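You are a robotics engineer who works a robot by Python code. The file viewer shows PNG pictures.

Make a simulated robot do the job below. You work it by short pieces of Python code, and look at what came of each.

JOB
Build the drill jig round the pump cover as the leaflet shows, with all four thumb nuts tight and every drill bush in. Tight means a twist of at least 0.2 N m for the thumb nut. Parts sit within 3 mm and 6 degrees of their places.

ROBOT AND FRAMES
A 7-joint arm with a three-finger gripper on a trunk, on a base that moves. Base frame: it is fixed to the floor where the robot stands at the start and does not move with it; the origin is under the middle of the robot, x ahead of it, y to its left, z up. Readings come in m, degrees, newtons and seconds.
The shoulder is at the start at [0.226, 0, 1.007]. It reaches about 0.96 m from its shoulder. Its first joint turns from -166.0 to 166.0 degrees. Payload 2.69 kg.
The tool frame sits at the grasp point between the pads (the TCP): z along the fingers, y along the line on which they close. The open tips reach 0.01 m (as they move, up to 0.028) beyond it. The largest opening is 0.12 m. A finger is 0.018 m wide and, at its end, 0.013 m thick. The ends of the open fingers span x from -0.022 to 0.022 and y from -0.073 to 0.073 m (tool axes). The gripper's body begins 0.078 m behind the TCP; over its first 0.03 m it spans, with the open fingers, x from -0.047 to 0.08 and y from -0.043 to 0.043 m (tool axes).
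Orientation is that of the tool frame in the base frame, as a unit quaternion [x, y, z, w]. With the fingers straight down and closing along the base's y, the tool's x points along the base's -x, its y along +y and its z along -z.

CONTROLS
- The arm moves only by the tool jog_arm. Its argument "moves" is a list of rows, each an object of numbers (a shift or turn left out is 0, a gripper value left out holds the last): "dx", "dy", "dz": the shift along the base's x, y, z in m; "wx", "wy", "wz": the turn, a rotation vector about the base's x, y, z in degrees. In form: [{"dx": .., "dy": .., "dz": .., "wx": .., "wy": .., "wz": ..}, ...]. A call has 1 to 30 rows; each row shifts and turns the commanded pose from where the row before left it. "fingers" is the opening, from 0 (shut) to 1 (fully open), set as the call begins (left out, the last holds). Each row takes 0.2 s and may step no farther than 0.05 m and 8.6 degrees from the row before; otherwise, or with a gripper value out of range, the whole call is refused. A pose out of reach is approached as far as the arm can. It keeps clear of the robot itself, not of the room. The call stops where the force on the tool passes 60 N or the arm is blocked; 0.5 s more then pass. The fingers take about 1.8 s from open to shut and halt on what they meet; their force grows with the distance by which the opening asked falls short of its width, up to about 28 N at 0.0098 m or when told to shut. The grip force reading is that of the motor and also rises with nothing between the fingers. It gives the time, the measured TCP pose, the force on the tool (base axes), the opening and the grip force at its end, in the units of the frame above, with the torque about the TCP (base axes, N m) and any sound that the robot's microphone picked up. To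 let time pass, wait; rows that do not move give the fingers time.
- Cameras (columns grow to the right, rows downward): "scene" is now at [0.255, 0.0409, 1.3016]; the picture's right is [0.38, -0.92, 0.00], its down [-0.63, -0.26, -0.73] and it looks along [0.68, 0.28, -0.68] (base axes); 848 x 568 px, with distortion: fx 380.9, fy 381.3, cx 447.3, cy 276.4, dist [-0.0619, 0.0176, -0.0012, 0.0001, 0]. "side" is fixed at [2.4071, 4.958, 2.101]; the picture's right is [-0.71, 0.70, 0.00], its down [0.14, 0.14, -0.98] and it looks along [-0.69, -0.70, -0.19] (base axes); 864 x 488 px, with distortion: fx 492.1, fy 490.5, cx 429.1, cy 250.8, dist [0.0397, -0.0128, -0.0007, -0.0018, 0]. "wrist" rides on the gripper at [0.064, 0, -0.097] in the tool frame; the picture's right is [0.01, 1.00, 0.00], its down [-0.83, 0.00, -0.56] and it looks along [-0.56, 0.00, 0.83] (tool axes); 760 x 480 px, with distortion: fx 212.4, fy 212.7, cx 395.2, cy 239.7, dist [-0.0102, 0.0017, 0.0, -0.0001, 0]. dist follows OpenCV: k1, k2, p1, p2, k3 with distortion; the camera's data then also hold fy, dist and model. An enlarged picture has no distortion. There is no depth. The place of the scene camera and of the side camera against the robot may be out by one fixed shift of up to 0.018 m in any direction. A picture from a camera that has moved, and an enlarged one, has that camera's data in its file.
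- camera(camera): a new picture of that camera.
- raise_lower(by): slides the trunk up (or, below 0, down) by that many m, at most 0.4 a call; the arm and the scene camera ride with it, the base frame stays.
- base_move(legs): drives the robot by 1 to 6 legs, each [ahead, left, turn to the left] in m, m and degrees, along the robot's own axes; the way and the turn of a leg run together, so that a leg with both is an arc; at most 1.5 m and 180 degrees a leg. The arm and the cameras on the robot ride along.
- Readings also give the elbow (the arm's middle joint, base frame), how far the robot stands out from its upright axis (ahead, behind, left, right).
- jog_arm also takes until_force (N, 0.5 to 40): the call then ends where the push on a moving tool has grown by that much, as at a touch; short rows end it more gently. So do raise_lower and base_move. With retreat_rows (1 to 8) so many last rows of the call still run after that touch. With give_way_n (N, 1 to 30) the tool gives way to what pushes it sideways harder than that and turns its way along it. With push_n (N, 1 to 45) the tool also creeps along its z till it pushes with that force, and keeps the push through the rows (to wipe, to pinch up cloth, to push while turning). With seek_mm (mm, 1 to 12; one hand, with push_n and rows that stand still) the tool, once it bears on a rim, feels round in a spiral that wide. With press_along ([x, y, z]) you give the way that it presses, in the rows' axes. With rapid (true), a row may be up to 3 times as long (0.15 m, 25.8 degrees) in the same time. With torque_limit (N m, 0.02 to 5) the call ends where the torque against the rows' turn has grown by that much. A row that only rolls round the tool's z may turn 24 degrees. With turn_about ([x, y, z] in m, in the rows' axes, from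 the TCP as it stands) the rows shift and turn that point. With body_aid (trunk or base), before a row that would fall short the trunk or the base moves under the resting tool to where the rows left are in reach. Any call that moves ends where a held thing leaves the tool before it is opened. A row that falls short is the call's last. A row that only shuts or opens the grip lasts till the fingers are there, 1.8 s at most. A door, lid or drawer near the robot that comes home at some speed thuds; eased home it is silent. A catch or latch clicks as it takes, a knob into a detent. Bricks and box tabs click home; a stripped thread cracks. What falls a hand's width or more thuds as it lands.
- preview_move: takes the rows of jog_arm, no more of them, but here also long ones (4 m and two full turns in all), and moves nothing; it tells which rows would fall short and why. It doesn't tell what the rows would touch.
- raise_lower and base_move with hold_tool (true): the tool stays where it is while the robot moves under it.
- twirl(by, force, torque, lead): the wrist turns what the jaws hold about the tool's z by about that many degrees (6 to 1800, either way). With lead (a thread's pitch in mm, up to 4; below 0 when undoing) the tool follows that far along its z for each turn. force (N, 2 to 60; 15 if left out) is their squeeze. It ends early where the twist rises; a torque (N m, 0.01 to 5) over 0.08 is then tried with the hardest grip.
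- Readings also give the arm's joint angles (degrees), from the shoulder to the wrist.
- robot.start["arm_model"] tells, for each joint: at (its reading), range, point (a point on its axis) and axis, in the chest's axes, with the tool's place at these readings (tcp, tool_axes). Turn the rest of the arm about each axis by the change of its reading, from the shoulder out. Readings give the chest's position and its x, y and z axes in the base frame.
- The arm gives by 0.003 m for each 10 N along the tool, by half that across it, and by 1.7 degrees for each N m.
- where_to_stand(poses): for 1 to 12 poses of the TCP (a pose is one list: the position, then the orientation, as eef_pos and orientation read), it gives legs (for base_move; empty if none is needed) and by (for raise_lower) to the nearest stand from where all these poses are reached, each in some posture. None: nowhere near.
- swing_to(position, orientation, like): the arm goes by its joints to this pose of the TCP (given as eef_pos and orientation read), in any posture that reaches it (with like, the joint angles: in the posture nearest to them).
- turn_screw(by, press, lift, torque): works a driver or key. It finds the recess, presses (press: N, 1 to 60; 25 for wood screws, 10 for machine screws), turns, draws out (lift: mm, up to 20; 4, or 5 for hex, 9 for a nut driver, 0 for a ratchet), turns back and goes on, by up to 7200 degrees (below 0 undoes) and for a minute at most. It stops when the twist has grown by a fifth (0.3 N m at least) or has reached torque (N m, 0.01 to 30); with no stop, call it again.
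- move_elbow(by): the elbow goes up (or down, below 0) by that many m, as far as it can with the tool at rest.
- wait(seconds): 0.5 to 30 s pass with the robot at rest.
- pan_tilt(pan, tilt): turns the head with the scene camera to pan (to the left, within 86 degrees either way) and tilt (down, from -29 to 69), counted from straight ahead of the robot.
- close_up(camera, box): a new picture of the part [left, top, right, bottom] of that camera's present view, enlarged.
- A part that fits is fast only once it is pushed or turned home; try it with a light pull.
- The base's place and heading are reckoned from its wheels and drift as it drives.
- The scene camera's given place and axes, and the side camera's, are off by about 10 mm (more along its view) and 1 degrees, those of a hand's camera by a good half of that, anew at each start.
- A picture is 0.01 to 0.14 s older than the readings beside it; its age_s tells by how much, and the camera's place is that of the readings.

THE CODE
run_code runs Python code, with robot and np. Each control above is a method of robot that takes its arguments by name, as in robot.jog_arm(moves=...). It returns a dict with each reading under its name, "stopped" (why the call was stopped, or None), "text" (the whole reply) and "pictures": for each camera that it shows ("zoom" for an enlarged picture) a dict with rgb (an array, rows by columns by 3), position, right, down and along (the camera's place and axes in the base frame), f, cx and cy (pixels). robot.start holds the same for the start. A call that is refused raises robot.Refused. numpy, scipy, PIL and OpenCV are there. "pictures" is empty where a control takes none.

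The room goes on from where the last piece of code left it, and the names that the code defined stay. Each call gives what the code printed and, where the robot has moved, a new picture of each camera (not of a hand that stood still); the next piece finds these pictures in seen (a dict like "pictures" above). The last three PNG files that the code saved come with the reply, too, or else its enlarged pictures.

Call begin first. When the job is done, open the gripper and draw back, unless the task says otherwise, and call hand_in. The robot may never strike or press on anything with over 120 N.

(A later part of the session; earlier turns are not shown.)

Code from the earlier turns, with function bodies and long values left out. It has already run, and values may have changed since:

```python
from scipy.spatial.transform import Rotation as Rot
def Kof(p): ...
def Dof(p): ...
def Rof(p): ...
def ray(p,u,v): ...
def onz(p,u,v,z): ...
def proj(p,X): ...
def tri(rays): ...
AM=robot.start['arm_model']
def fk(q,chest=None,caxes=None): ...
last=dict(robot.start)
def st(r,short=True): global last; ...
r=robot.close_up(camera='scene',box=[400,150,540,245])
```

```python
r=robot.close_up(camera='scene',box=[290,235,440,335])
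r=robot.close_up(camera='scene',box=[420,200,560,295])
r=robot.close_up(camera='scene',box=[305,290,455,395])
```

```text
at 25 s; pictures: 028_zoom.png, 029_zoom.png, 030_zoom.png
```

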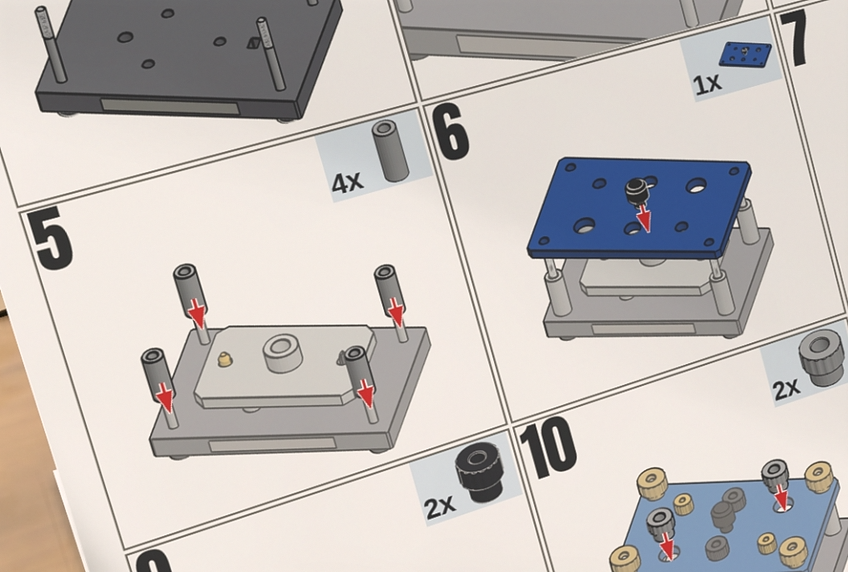

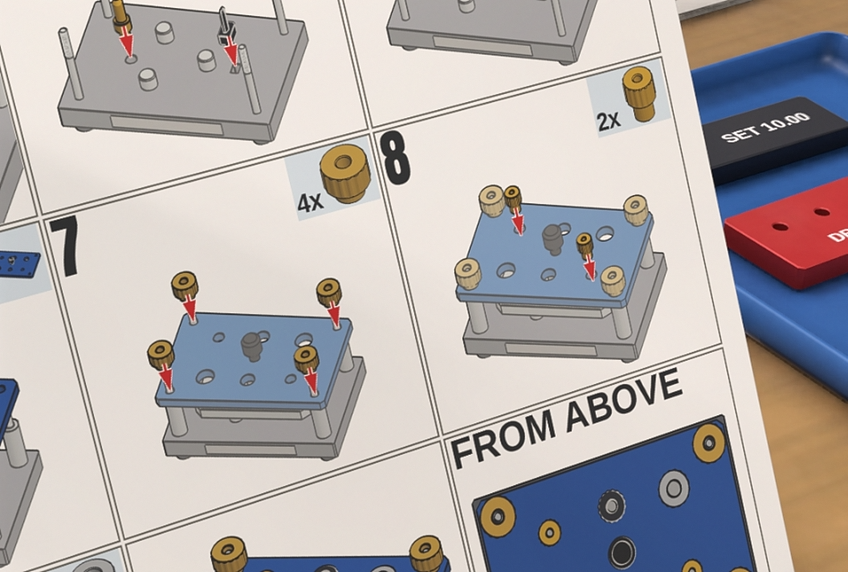

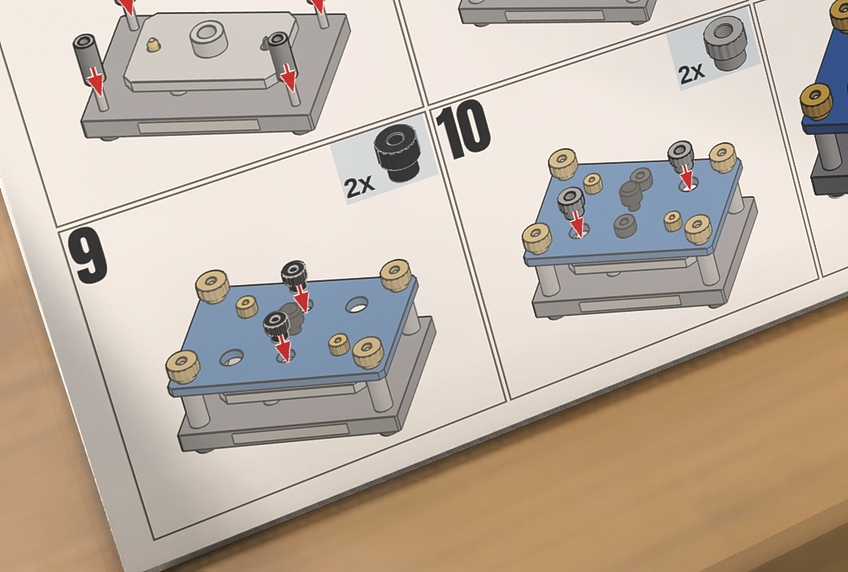

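```python
r=robot.close_up(camera='scene',box=[430,255,560,345])
r=robot.close_up(camera='scene',box=[405,165,485,235])
r=robot.close_up(camera='scene',box=[345,175,435,255])
```

```text
at 25 s; pictures: 031_zoom.png, 032_zoom.png, 033_zoom.png
```

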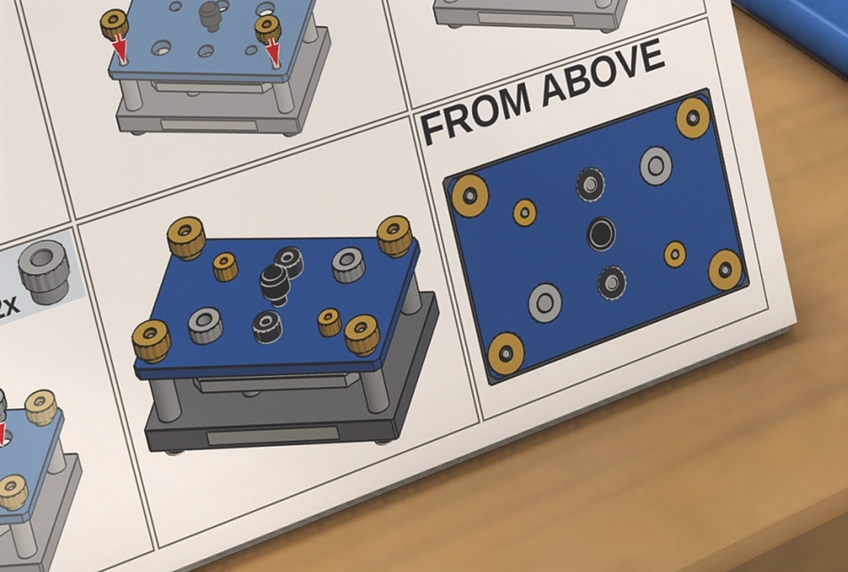

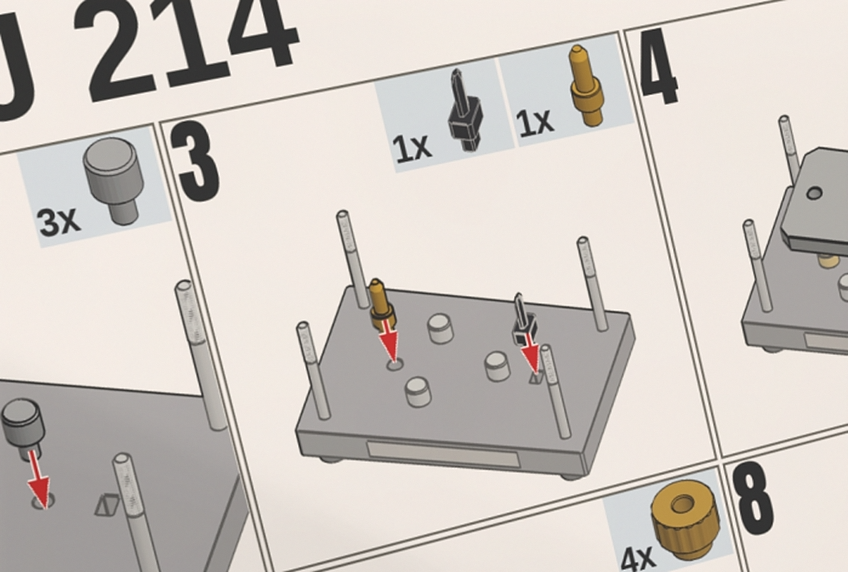

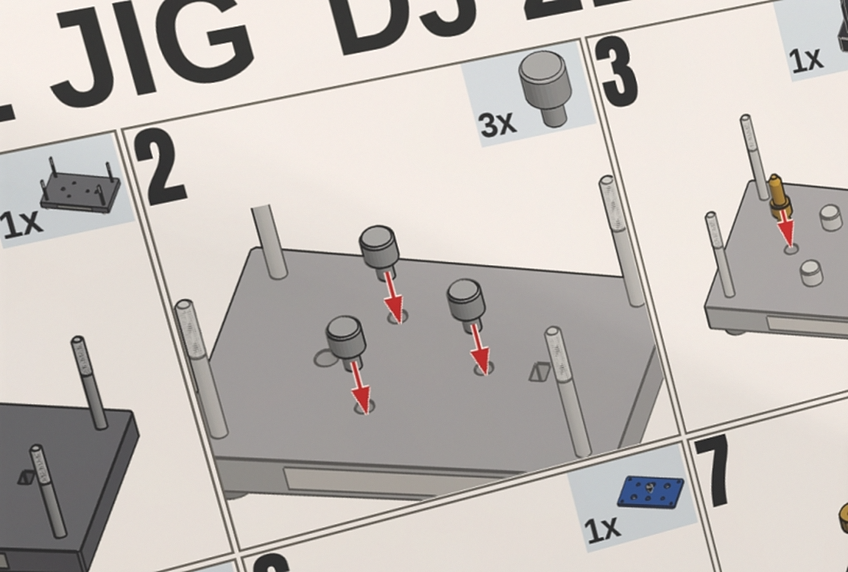

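```python
r=robot.pan_tilt(pan=0,tilt=45)
r=robot.base_move(legs=[[-0.38,0.42,0],[0,0,-44],[-0.45,0,0]]);print(r['text'])
```

```text
t: 34.5
eef_pos: [0.3215, -0.0555, 1.1202]
orientation: [-0.118, 0.993, -0.001, -0.001]
force: [0.4, 0.0, -0.2]
moment: [0.04, 0.02, -0.01]
finger_gap: 0.1201
grip_force: 0.0
joint angles: [-59.6, 121.4, -84.8, 47.9, -68.6, 114.0, -66.5]
elbow: [0.4904, -0.3323, 1.197]
trunk travel left (down, up): [-0.584, 0.029]
robot x, y, heading: [0.2152, -0.6903, 13.5]
stands out: [0.419, 0.306, 0.673, 0.306]
chest position: [0.3369, -0.6595, 1.0071]
chest axes: [[0.9723, 0.2336, -0.0005], [-0.2336, 0.9723, 0.0], [0.0005, 0.0001, 1.0]]
head pan, tilt: [0.0, 45.0]
at 34 s; pictures: scene, wrist, side
```

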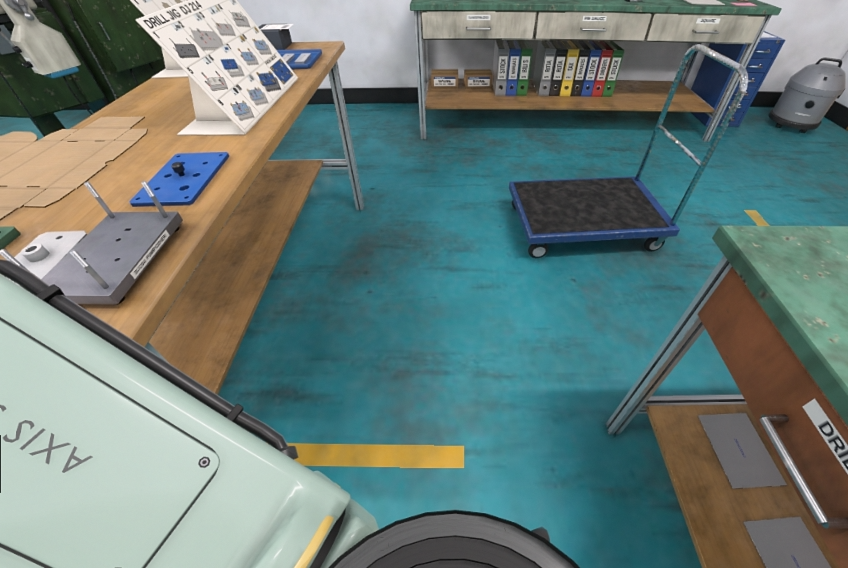

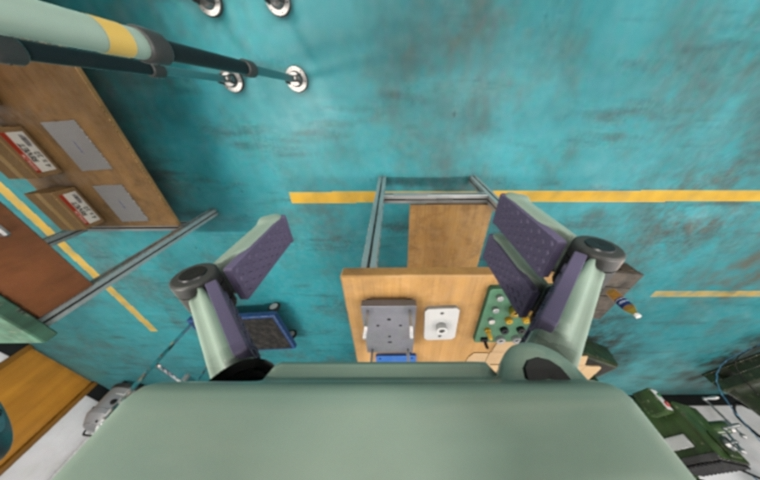

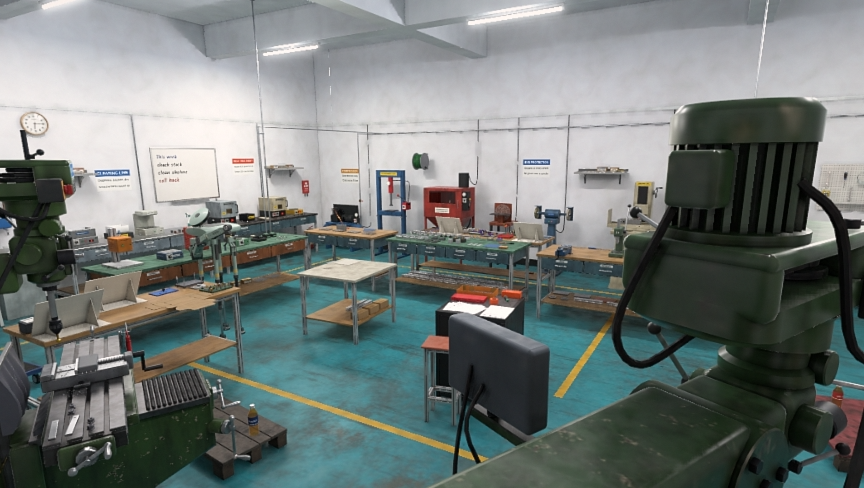

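```python
from scipy.optimize import least_squares
lo=np.array([a for a,b in AM['range']]);hi=np.array([b for a,b in AM['range']])
def Rdown(yaw):
    return Rot.from_euler('z',yaw,degrees=True).as_matrix()@np.diag([-1.,1,-1])
def ik(p,R,q0,w=1e-3,**kw):
    mid=(lo+hi)/2
    def f(q):
        T,_=fk(q,**kw)
        m=np.maximum(0,np.abs(q-mid)-((hi-lo)/2-25))
        return np.r_[(T[:3,3]-p)*10,Rot.from_matrix(T[:3,:3]@R.T).as_rotvec()*3,m*w*0.3,(q-q0)*1e-5]
    s=least_squares(f,np.clip(q0,lo+.1,hi-.1),bounds=(lo,hi))
    T,pts=fk(s.x,**kw)
    return s.x,np.linalg.norm(T[:3,3]-p),pts[3]
q0=np.array(robot.start['joint angles'])
for z in (0.89,1.02):
  for d in (0.3,0.4,0.5,0.6,0.65,0.7):
    q,e,el=ik(np.array([0.226+d,0,z]),Rdown(0),q0+[45,0,0,0,0,0,45])
    print(z,d,q.round(0),round(e,4),el.round(2))
```

```text
0.89 0.3 [  72.  102.  -71.  138.  -68.   93. -111.] 0.0 [ 0.37 -0.32  1.09]
0.89 0.4 [  63.  102.  -78.  121.  -73.   94. -120.] 0.0 [ 0.42 -0.29  1.09]
0.89 0.5 [  52.  103.  -83.  101.  -76.   94. -130.] 0.0 [ 0.47 -0.25  1.09]
0.89 0.6 [  39.  103.  -89.   76.  -77.   94. -142.] 0.0 [ 0.52 -0.19  1.09]
0.89 0.65 [  30.  103.  -92.   60.  -78.   95. -150.] 0.0 [ 0.55 -0.15  1.09]
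0.89 0.7 [  17.  102.  -96.   34.  -78.   96. -163.] 0.0 [ 0.57 -0.07  1.08]
1.02 0.3 [  72.  111.  -55.  126.  -52.  103. -115.] 0.0 [ 0.36 -0.3   1.16]
1.02 0.4 [  61.  112.  -66.  110.  -60.  103. -123.] 0.0 [ 0.41 -0.27  1.15]
1.02 0.5 [  50.  112.  -74.   90.  -67.  104. -133.] 0.0 [ 0.47 -0.23  1.15]
1.02 0.6 [  35.  113.  -84.   64.  -71.  105. -147.] 0.0 [ 0.52 -0.16  1.15]
1.02 0.65 [  23.  112.  -89.   43.  -75.  107. -158.] 0.0 [ 0.55 -0.1   1.14]
1.02 0.7 [   8.  109.  -85.   15.  -90.  108. -172.] 0.0122 [ 0.57 -0.01  1.13]
at 34 s; pictures: none, as the robot has not moved
```

```python
r=robot.base_move(legs=[[0,0.69,0],[0.09,0,0]]);print(r['text'])
r=robot.pan_tilt(pan=0,tilt=50)
```

```text
t: 41.3
eef_pos: [0.25, 0.6347, 1.1199]
orientation: [-0.117, 0.993, -0.001, -0.001]
force: [-0.7, 0.1, -0.2]
moment: [0.01, 0.02, 0.01]
finger_gap: 0.1201
grip_force: 0.0
joint angles: [-59.6, 121.4, -84.8, 47.9, -68.5, 114.0, -66.5]
elbow: [0.4176, 0.3565, 1.2005]
trunk travel left (down, up): [-0.584, 0.029]
robot x, y, heading: [0.1428, 0.0007, 13.4]
stands out: [0.419, 0.306, 0.673, 0.306]
chest position: [0.2637, 0.0305, 1.0069]
chest axes: [[0.973, 0.231, -0.0003], [-0.231, 0.973, 0.0], [0.0003, 0.0001, 1.0]]
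head pan, tilt: [0.0, 45.0]
at 42 s; pictures: scene, wrist, side
```

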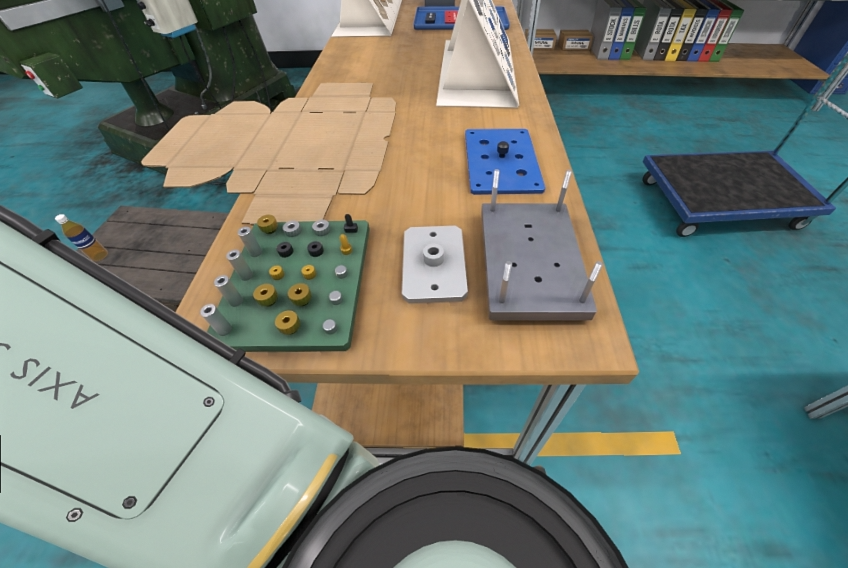

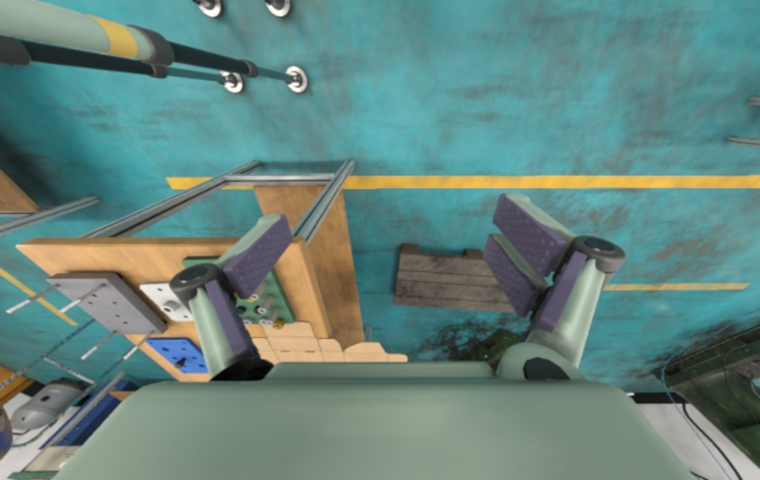

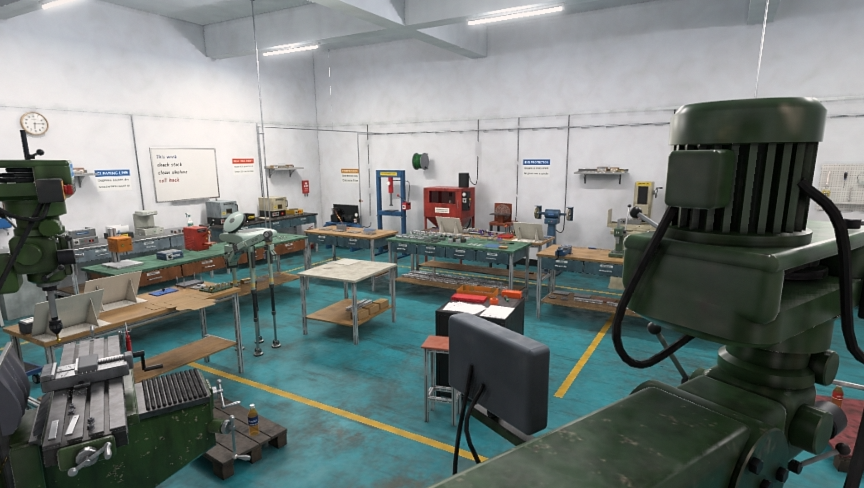

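```python
S3=seen['scene']
Z_tray=robot.close_up(camera='scene',box=[180,205,400,355])['pictures']['zoom']
Z_base=robot.close_up(camera='scene',box=[390,165,630,330])['pictures']['zoom']
Z_blue=robot.close_up(camera='scene',box=[450,118,570,200])['pictures']['zoom']
```

```text
at 42 s; pictures: 040_zoom.png, 041_zoom.png, 042_zoom.png
```

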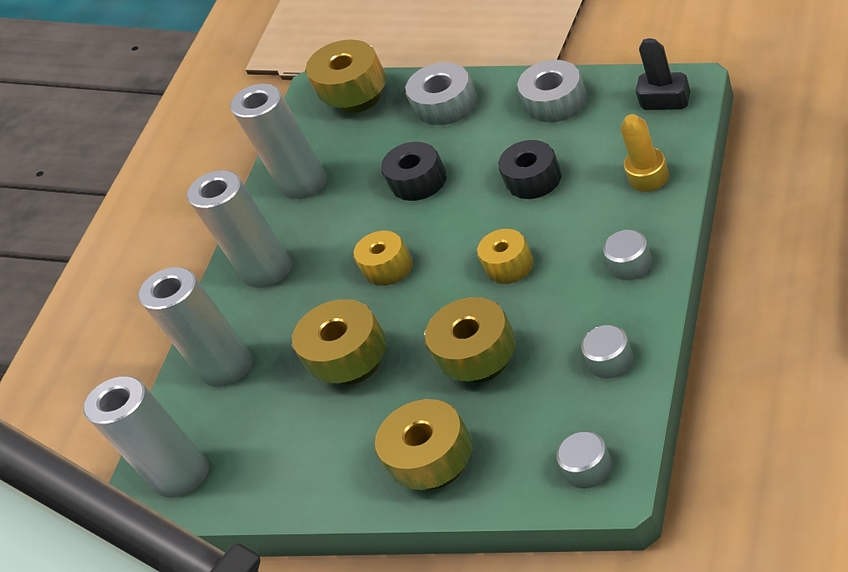

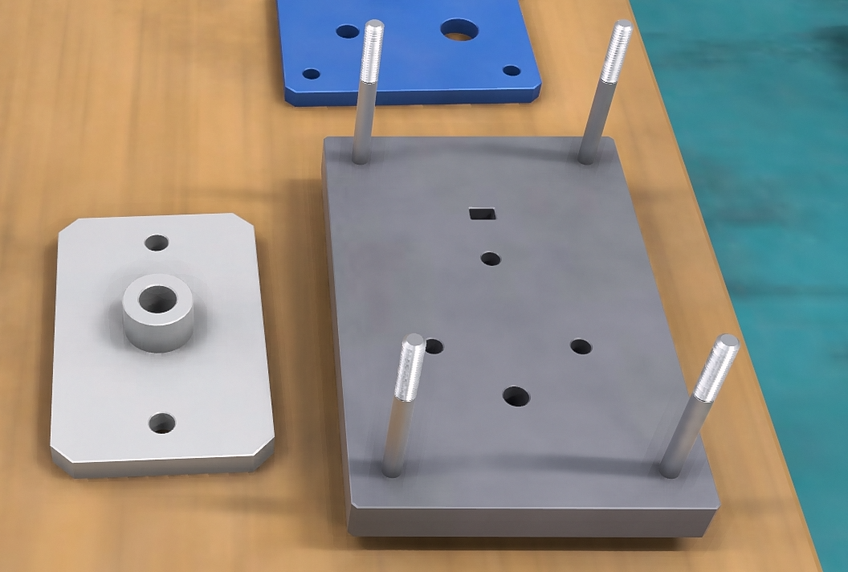

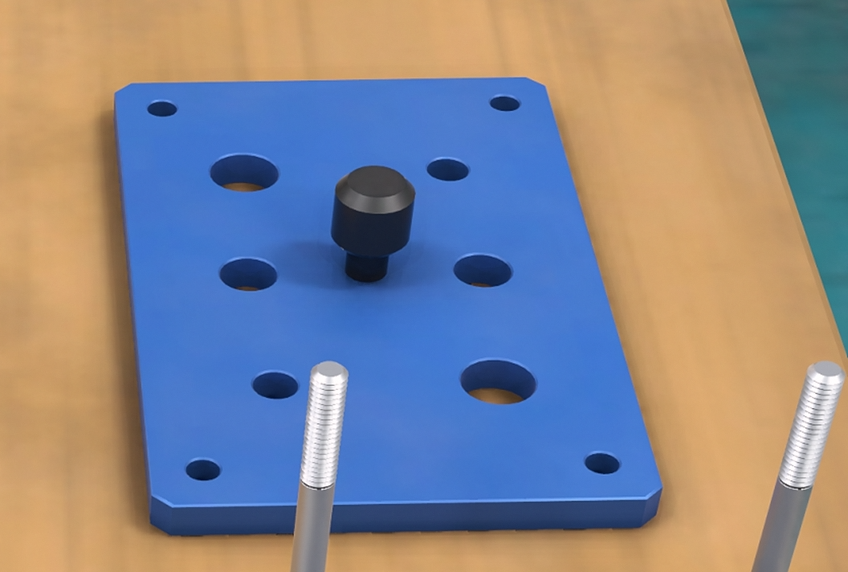

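```python
Z_pins=robot.close_up(camera='scene',box=[280,205,400,285])['pictures']['zoom']
Z_cov=robot.close_up(camera='scene',box=[375,220,500,305])['pictures']['zoom']
```

```text
at 42 s; pictures: 043_zoom.png, 044_zoom.png
```

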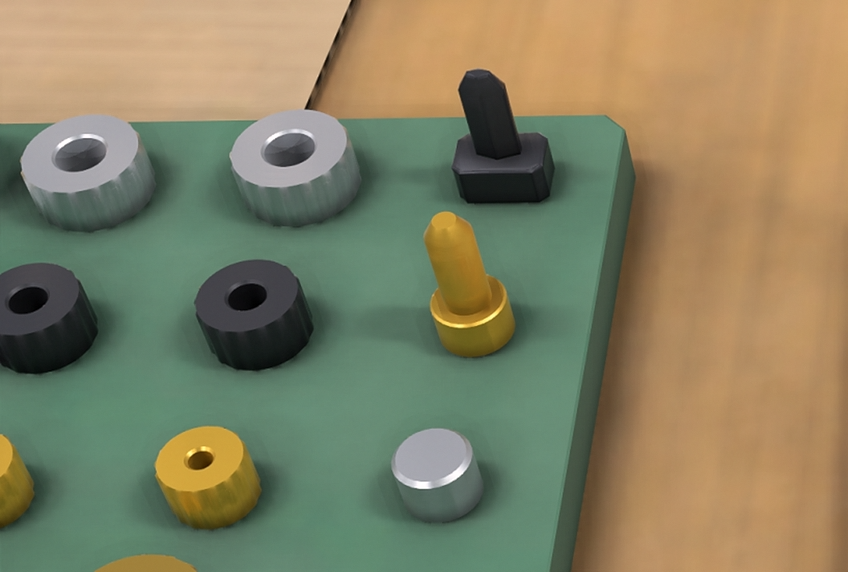

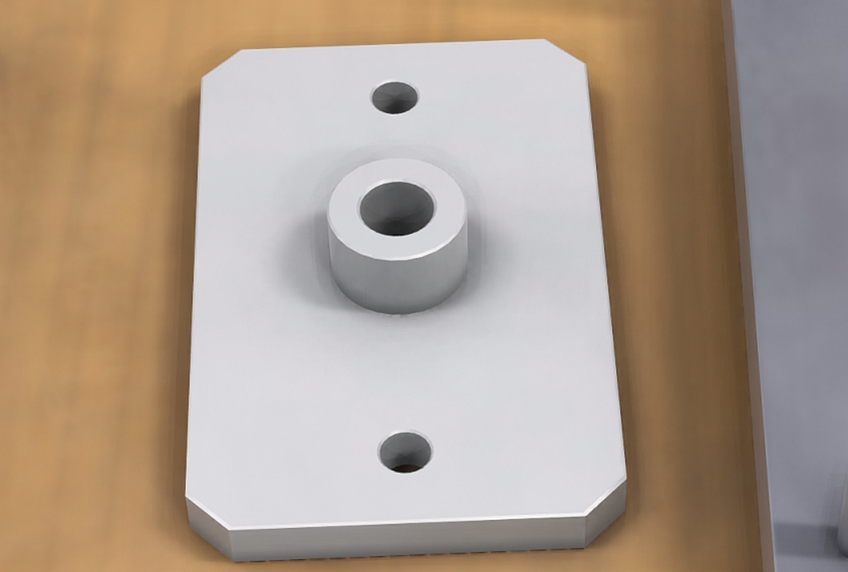

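```python
TH=13.4
RW=Rot.from_euler('z',TH,degrees=True).as_matrix()   # W -> base
def toW(p): return RW.T@np.asarray(p,float)
def toB(p): return RW@np.asarray(p,float)
def RT(yaw=0,pitch=0,roll=0):
    # tool orientation in W
    return Rot.from_euler('z',yaw,degrees=True).as_matrix()@Rot.from_euler('y',pitch,degrees=True).as_matrix()@Rot.from_euler('x',roll,degrees=True).as_matrix()@np.diag([-1.,1,-1])
def pose(r=None):
    r=r or last
    return toW(r['eef_pos']),RW.T@Rot.from_quat(r['orientation']).as_matrix()
def ypr(R):
    return Rot.from_matrix(R@np.diag([-1.,1,-1])).as_euler('ZYX',degrees=True)
LOG=[]
def st(r,pr=True):
    global last
    if 'eef_pos' in r:
        last=r; LOG.append({k:v for k,v in r.items() if k!='pictures'})
    if pr:
        p,R=pose(r)
        extra=[l for l in r['text'].split('\n') if l.split(':')[0] not in ('t','eef_pos','orientation','force','moment','finger_gap','grip_force','joint angles','elbow','trunk travel left (down, up)','robot x, y, heading','stands out','chest position','chest axes','head pan, tilt',"joints allow a turn about the tool's z of")]
        print('t%.0f'%r['t'],'p',(p*1000).round(1),'ypr',ypr(R).round(2),'F',toW(r['force']).round(1),'M',toW(r['moment']).round(2),'gap',r['finger_gap'],'gf',r['grip_force'],'|',' / '.join(extra))
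    return r
def rows_for(dp,dr,step=0.04,astep=7.,n=None):
    # dp in W (m), dr rotvec in W (deg)
    dp=np.asarray(dp,float);dr=np.asarray(dr,float)
    if n is None: n=max(1,int(np.ceil(max(np.linalg.norm(dp)/step,np.linalg.norm(dr)/astep))))
    a=toB(dp)/n;b=toB(dr)/n
    return [dict(dx=float(a[0]),dy=float(a[1]),dz=float(a[2]),wx=float(b[0]),wy=float(b[1]),wz=float(b[2])) for _ in range(n)]
def jog(dp=(0,0,0),dr=(0,0,0),step=0.04,astep=7.,hold=0,pr=True,n=None,**kw):
    rows=rows_for(dp,dr,step,astep,n)+[{'dx':0.}]*hold
    while len(rows)>30:
        r=st(robot.jog_arm(moves=rows[:30],**kw),False);rows=rows[30:]
        if r['stopped']: return st(r)
    return st(robot.jog_arm(moves=rows,**kw),pr)
def goto(p=None,R=None,pr=True,**kw):
    p0,R0=pose()
    dp=np.zeros(3) if p is None else np.asarray(p,float)-p0
    dr=np.zeros(3) if R is None else Rot.from_matrix(R@R0.T).as_rotvec(degrees=True)
    return jog(dp,dr,pr=pr,**kw)
st(robot.wait(seconds=0.5))
for nm,Z,uv,z in [('hole big',Z_base,(516,396),0.89),('rect',Z_base,(482,213),0.89),('cover',Z_cov,(397,207),0.885),('knob',Z_blue,(374,182),0.9),('btn',Z_tray,(582,451),0.885),('dpin',Z_tray,(662,85),0.885),('sp',Z_tray,(114,400),0.92)]:
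    print(nm,toW(onz(Z,*uv,z)))
print(robot.preview_move(moves=rows_for(np.array([0.70,-0.05,1.1])-pose()[0],[0,0,0]))['text'])
```

```text
t43 p [ 390.5  559.4 1120. ] ypr [ 0.04  0.13 -0.1 ] F [0.  0.2 0. ] M [-0.   -0.01  0.  ] gap 0.1201 gf 0.1 | mean force: [0.03, -0.03, -0.1]
hole big [ 0.7223 -0.1557  0.89  ]
rect [ 0.8295 -0.1569  0.89  ]
cover [ 0.781  -0.0115  0.885 ]
knob [ 1.0495 -0.1383  0.9   ]
btn [0.6524 0.1168 0.885 ]
dpin [0.834  0.1196 0.885 ]
sp [0.649  0.2562 0.92  ]
every row is in reach
at 43 s; pictures: scene, wrist, side
```

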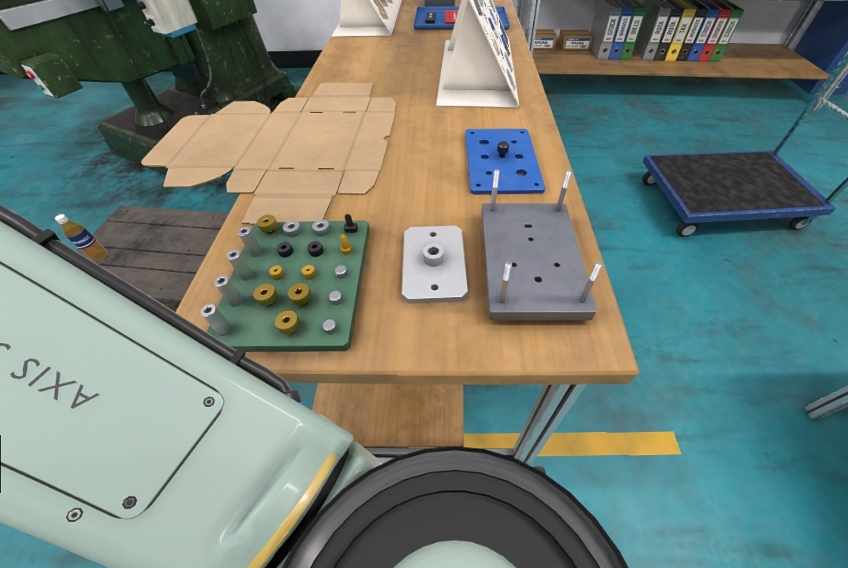

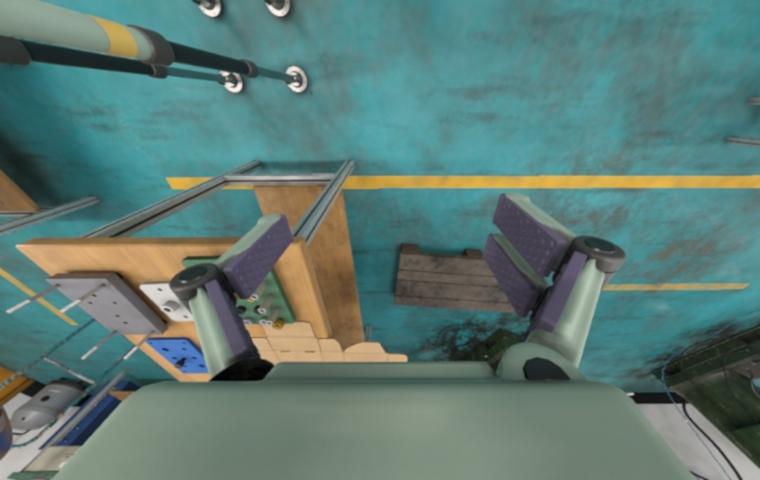

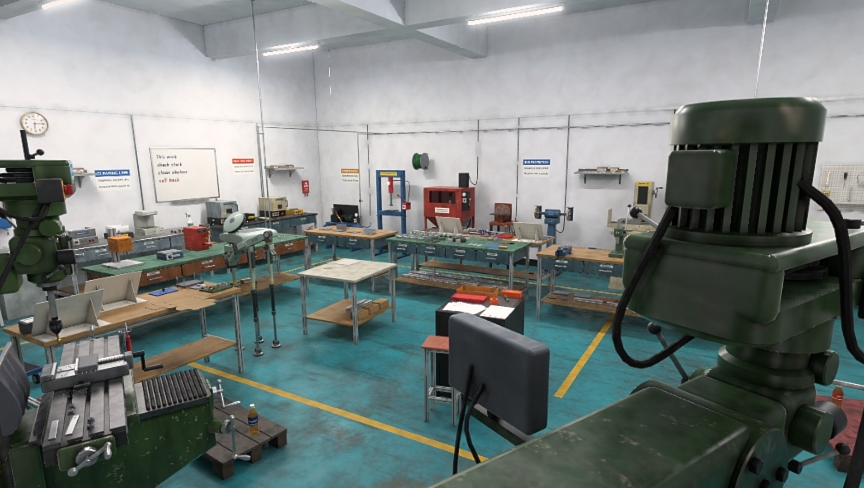

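```python
goto([0.72,0.35,1.1],RT(0))
r=goto([0.78,-0.15,1.06],RT(0),hold=2);print(r['text'])
```

```text
t45 p [ 718.8  350.2 1100.6] ypr [0.04 0.31 0.27] F [-0.1 -0.2  0.1] M [-0.   -0.05 -0.01] gap 0.1201 gf 0.0 | 
t49 p [ 779.4 -148.6 1061.3] ypr [-0.07 -0.21 -0.14] F [-0.2  0.  -0.5] M [ 0.05 -0.    0.  ] gap 0.1201 gf 0.0 | mean force: [0.45, -0.36, 0.02]
t: 48.6
eef_pos: [0.7926, 0.0361, 1.0613]
orientation: [-0.116, 0.993, -0.001, 0.002]
force: [-0.2, 0.0, -0.5]
mean force: [0.45, -0.36, 0.02]
moment: [0.05, 0.01, 0.0]
finger_gap: 0.1201
grip_force: 0.0
joint angles: [70.6, 111.3, -63.1, 99.7, -62.9, 110.8, -140.9]
elbow: [0.5688, -0.2078, 1.1524]
joints allow a turn about the tool's z of: [40.0, -30.0]
trunk travel left (down, up): [-0.584, 0.029]
robot x, y, heading: [0.1433, 0.0008, 13.4]
stands out: [0.692, 0.306, 0.306, 0.373]
chest position: [0.264, 0.0304, 1.0071]
chest axes: [[0.973, 0.231, 0.0], [-0.231, 0.973, 0.0001], [0.0, -0.0001, 1.0]]
head pan, tilt: [0.0, 50.0]
at 49 s; pictures: scene, wrist, side
```

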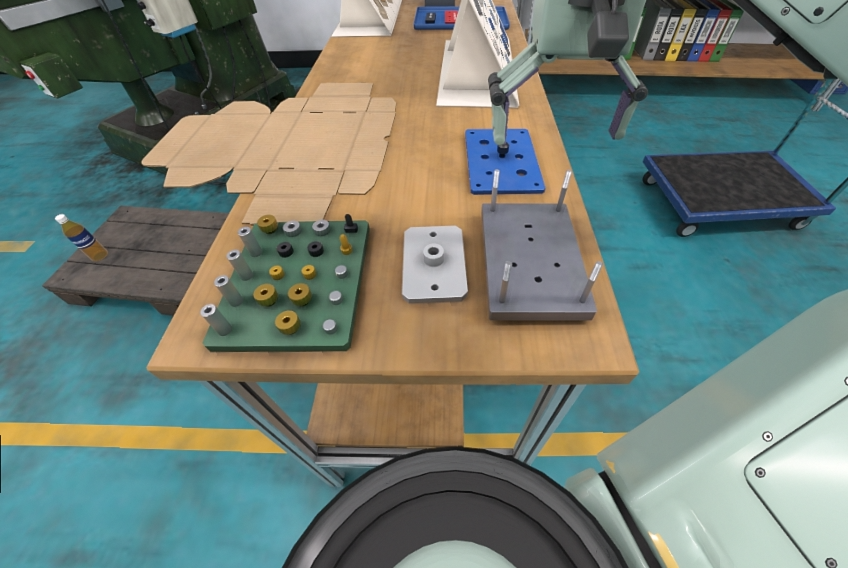

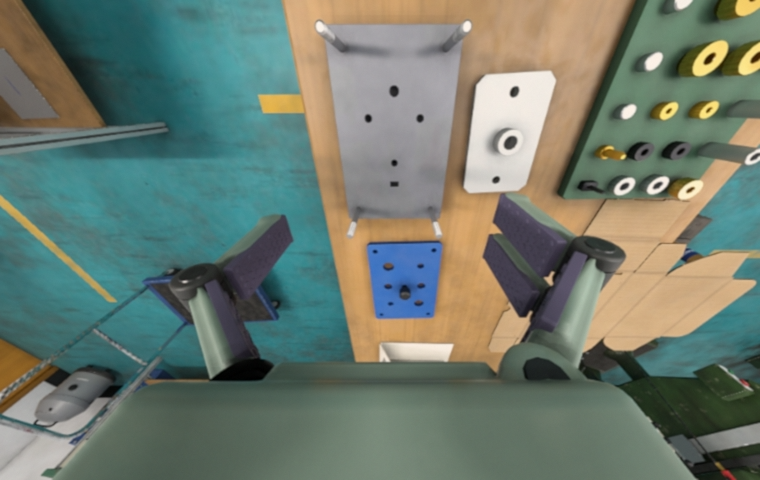

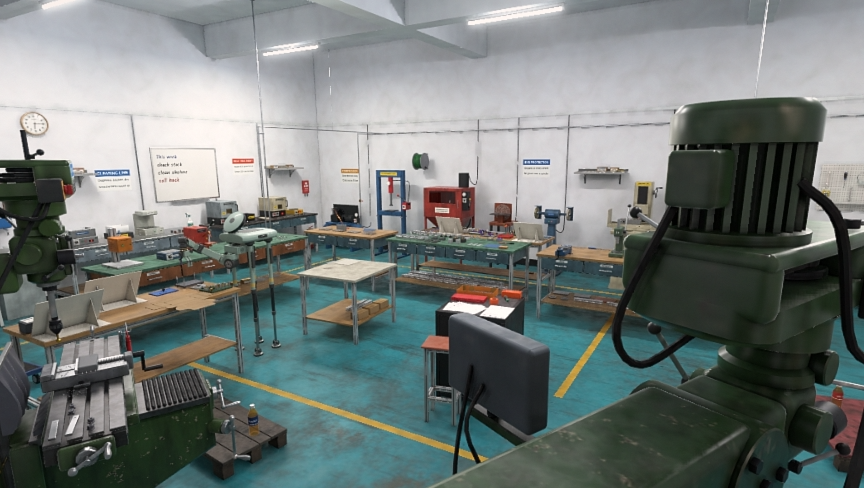

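```python
for i in range(4):
    r=robot.wait(seconds=0.5); st(r)
    c=robot.camera(camera='wrist'); p=c['pictures']['wrist']
    P,R=pose(r)
    print(list(c.keys()),(R.T@(toW(p['position'])-P)*1000).round(2),(R.T@RW.T@Rof(p)).round(4).ravel(), r['joint angles'])
for a in (-60,-120,-200,30,60):
    print(a,robot.preview_move(moves=[{'wz':a}])['text'])
```

```text
t49 p [ 779.4 -148.2 1061.3] ypr [-0.07 -0.21 -0.14] F [-0.6 -0.6 -0.6] M [ 0.01  0.01 -0.03] gap 0.1201 gf 0.0 | mean force: [-0.05, -0.17, 0.42]
['stopped', 'text', 'taken', 'pictures'] [ 64.56  -0.99 -96.04] [ 0.0051 -0.832  -0.5548  1.      0.0042  0.0028  0.     -0.5547  0.832 ] [70.6, 111.3, -63.1, 99.7, -62.9, 110.8, -140.8]
t50 p [ 779.4 -148.1 1061.3] ypr [-0.07 -0.21 -0.14] F [0.8 0.2 1. ] M [-0.02  0.01  0.03] gap 0.1201 gf 0.1 | mean force: [-0.15, 0.1, -0.09]
['stopped', 'text', 'taken', 'pictures'] [ 64.56  -0.99 -96.04] [ 0.0051 -0.832  -0.5548  1.      0.0041  0.0028 -0.0001 -0.5547  0.832 ] [70.6, 111.3, -63.1, 99.7, -62.9, 110.8, -140.8]
t50 p [ 779.4 -148.2 1061.3] ypr [-0.07 -0.21 -0.14] F [-0.2  0.7 -1. ] M [-0.04 -0.02  0.01] gap 0.1201 gf 0.0 | mean force: [0.02, 0.27, -0.19]
['stopped', 'text', 'taken', 'pictures'] [ 64.54  -0.89 -96.04] [ 0.005  -0.832  -0.5548  1.      0.0041  0.0029 -0.0001 -0.5547  0.832 ] [70.6, 111.3, -63.1, 99.7, -62.9, 110.8, -140.8]
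t51 p [ 779.4 -148.1 1061.3] ypr [-0.07 -0.21 -0.14] F [ 0.1 -0.  -0.2] M [0.04 0.01 0.  ] gap 0.1201 gf 0.0 | mean force: [-0.44, -0.28, -0.24]
['stopped', 'text', 'taken', 'pictures'] [ 64.56  -0.99 -96.04] [ 0.005  -0.832  -0.5548  1.      0.0041  0.0029 -0.0001 -0.5547  0.832 ] [70.6, 111.3, -63.1, 99.7, -62.9, 110.8, -140.8]
-60 every row is in reach
-120 every row is in reach
-200 every row is in reach
30 every row is in reach
60 would fall short: row 1 (row 1: joint 6, 7 at its end (1 is at the shoulder); short by 0.001 m and 26.0 degrees; another posture of the arm reaches the last pose; with body_aid the robot looks for a place from which the rows are in reach)
at 51 s; pictures: scene, wrist, side
```

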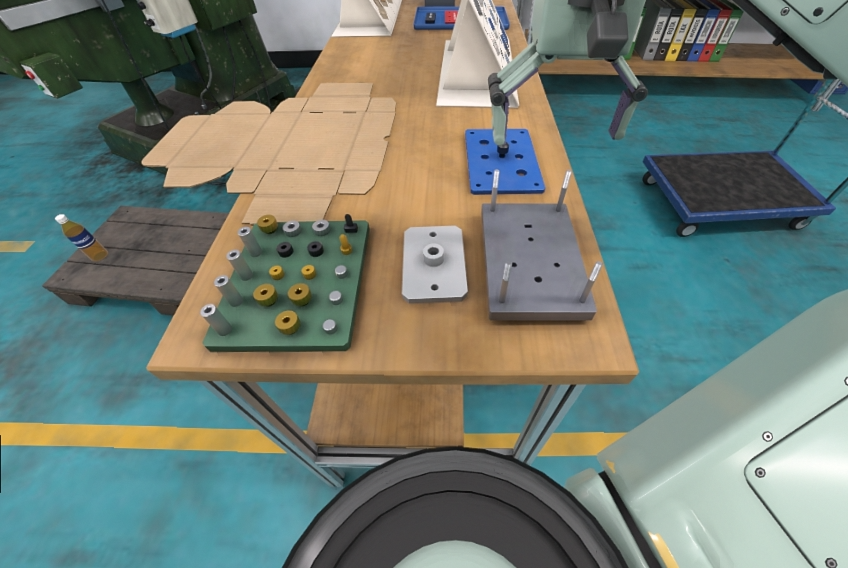

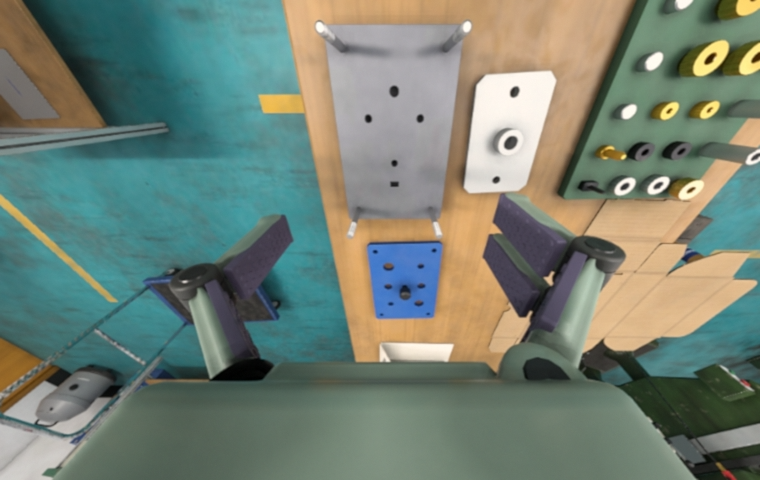

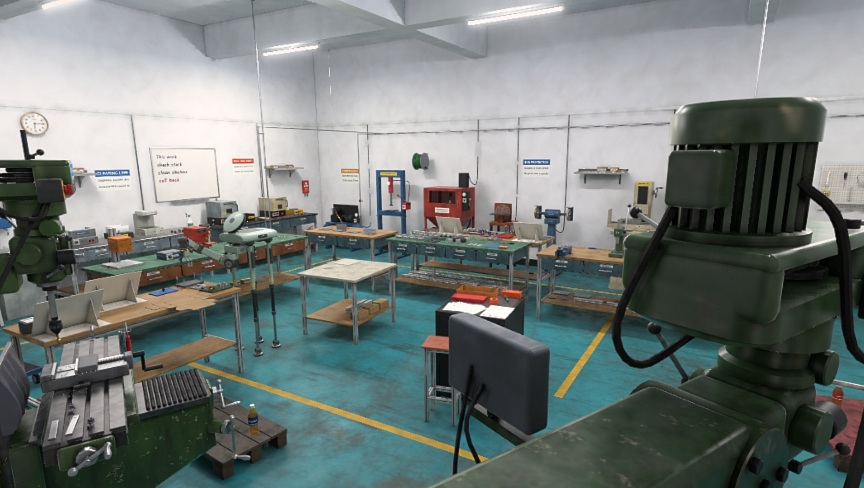

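```python
def snap(center=None,half=0.05,cam='wrist',box=None):
    """full picture + zoom about a W point"""
    full=robot.camera(camera=cam)['pictures'][cam]
    out={'full':full,'read':{k:v for k,v in last.items() if k!='pictures'}}
    if center is not None:
        c=np.asarray(center,float)
        pts=np.array([toB(c+[a*half,b*half,0]) for a in(-1,1) for b in (-1,1)])
        uv=proj(full,pts); H,Wd=full['rgb'].shape[:2]
        l,t=uv.min(0);rr,b=uv.max(0)
        cx,cy=(l+rr)/2,(t+b)/2
        w=max(rr-l,(b-t)*Wd/H,Wd/6); w=min(w,Wd); h=w*H/Wd
        l=np.clip(cx-w/2,0,Wd-w);t=np.clip(cy-h/2,0,H-h)
        box=[int(l),int(t),int(l+w),int(t+h)]
    if box is not None:
        out['zoom']=robot.close_up(camera=cam,box=box)['pictures']['zoom']
    return out
CAL=[]
C0=np.array([0.775,-0.156,0.89])
views=[((0.78,-0.15,1.04),(0,0,0)),((0.78,-0.15,1.0),(0,0,0)),((0.80,-0.10,1.0),(20,0,0)),((0.74,-0.19,1.02),(-40,0,0)),((0.77,-0.15,1.0),(-90,0,0))]
for p,a in views:
    goto(p,RT(*a),hold=4)
    CAL.append(snap(C0,0.06))
```

```text
t52 p [ 780.1 -149.8 1037.6] ypr [-0.07 -0.21 -0.14] F [ 0.7 -0.3 -0.1] M [-0.01 -0.04  0.02] gap 0.1201 gf 0.0 | mean force: [0.19, 0.12, -0.19]
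t53 p [ 781.2 -150.6 1001. ] ypr [ 0.04 -0.15  0.33] F [0.3 0.  0.8] M [-0.02  0.01  0.01] gap 0.1201 gf 0.0 | mean force: [0.49, -0.01, -0.55]
t54 p [ 799.3 -100.1 1000.8] ypr [20.21  0.    0.  ] F [-1.  -0.1  0. ] M [ 0.02 -0.01  0.03] gap 0.1201 gf 0.0 | mean force: [0.23, 0.34, 0.35]
t57 p [ 740.3 -191.2 1017.3] ypr [-40.11  -0.14  -0.09] F [-0.5 -0.6  0.7] M [ 0.04 -0.01  0.  ] gap 0.1201 gf 0.0 | mean force: [0.13, -0.06, -0.05]
t60 p [ 769.2 -149.1 1001.1] ypr [-90.    0.3   0.2] F [0.1 0.5 0.3] M [-0.02 -0.01  0.04] gap 0.1201 gf 0.1 | mean force: [0.13, 0.0, 0.03]
at 60 s; pictures: scene, wrist, side, 073_zoom.png, 076_zoom.png, 079_zoom.png
```

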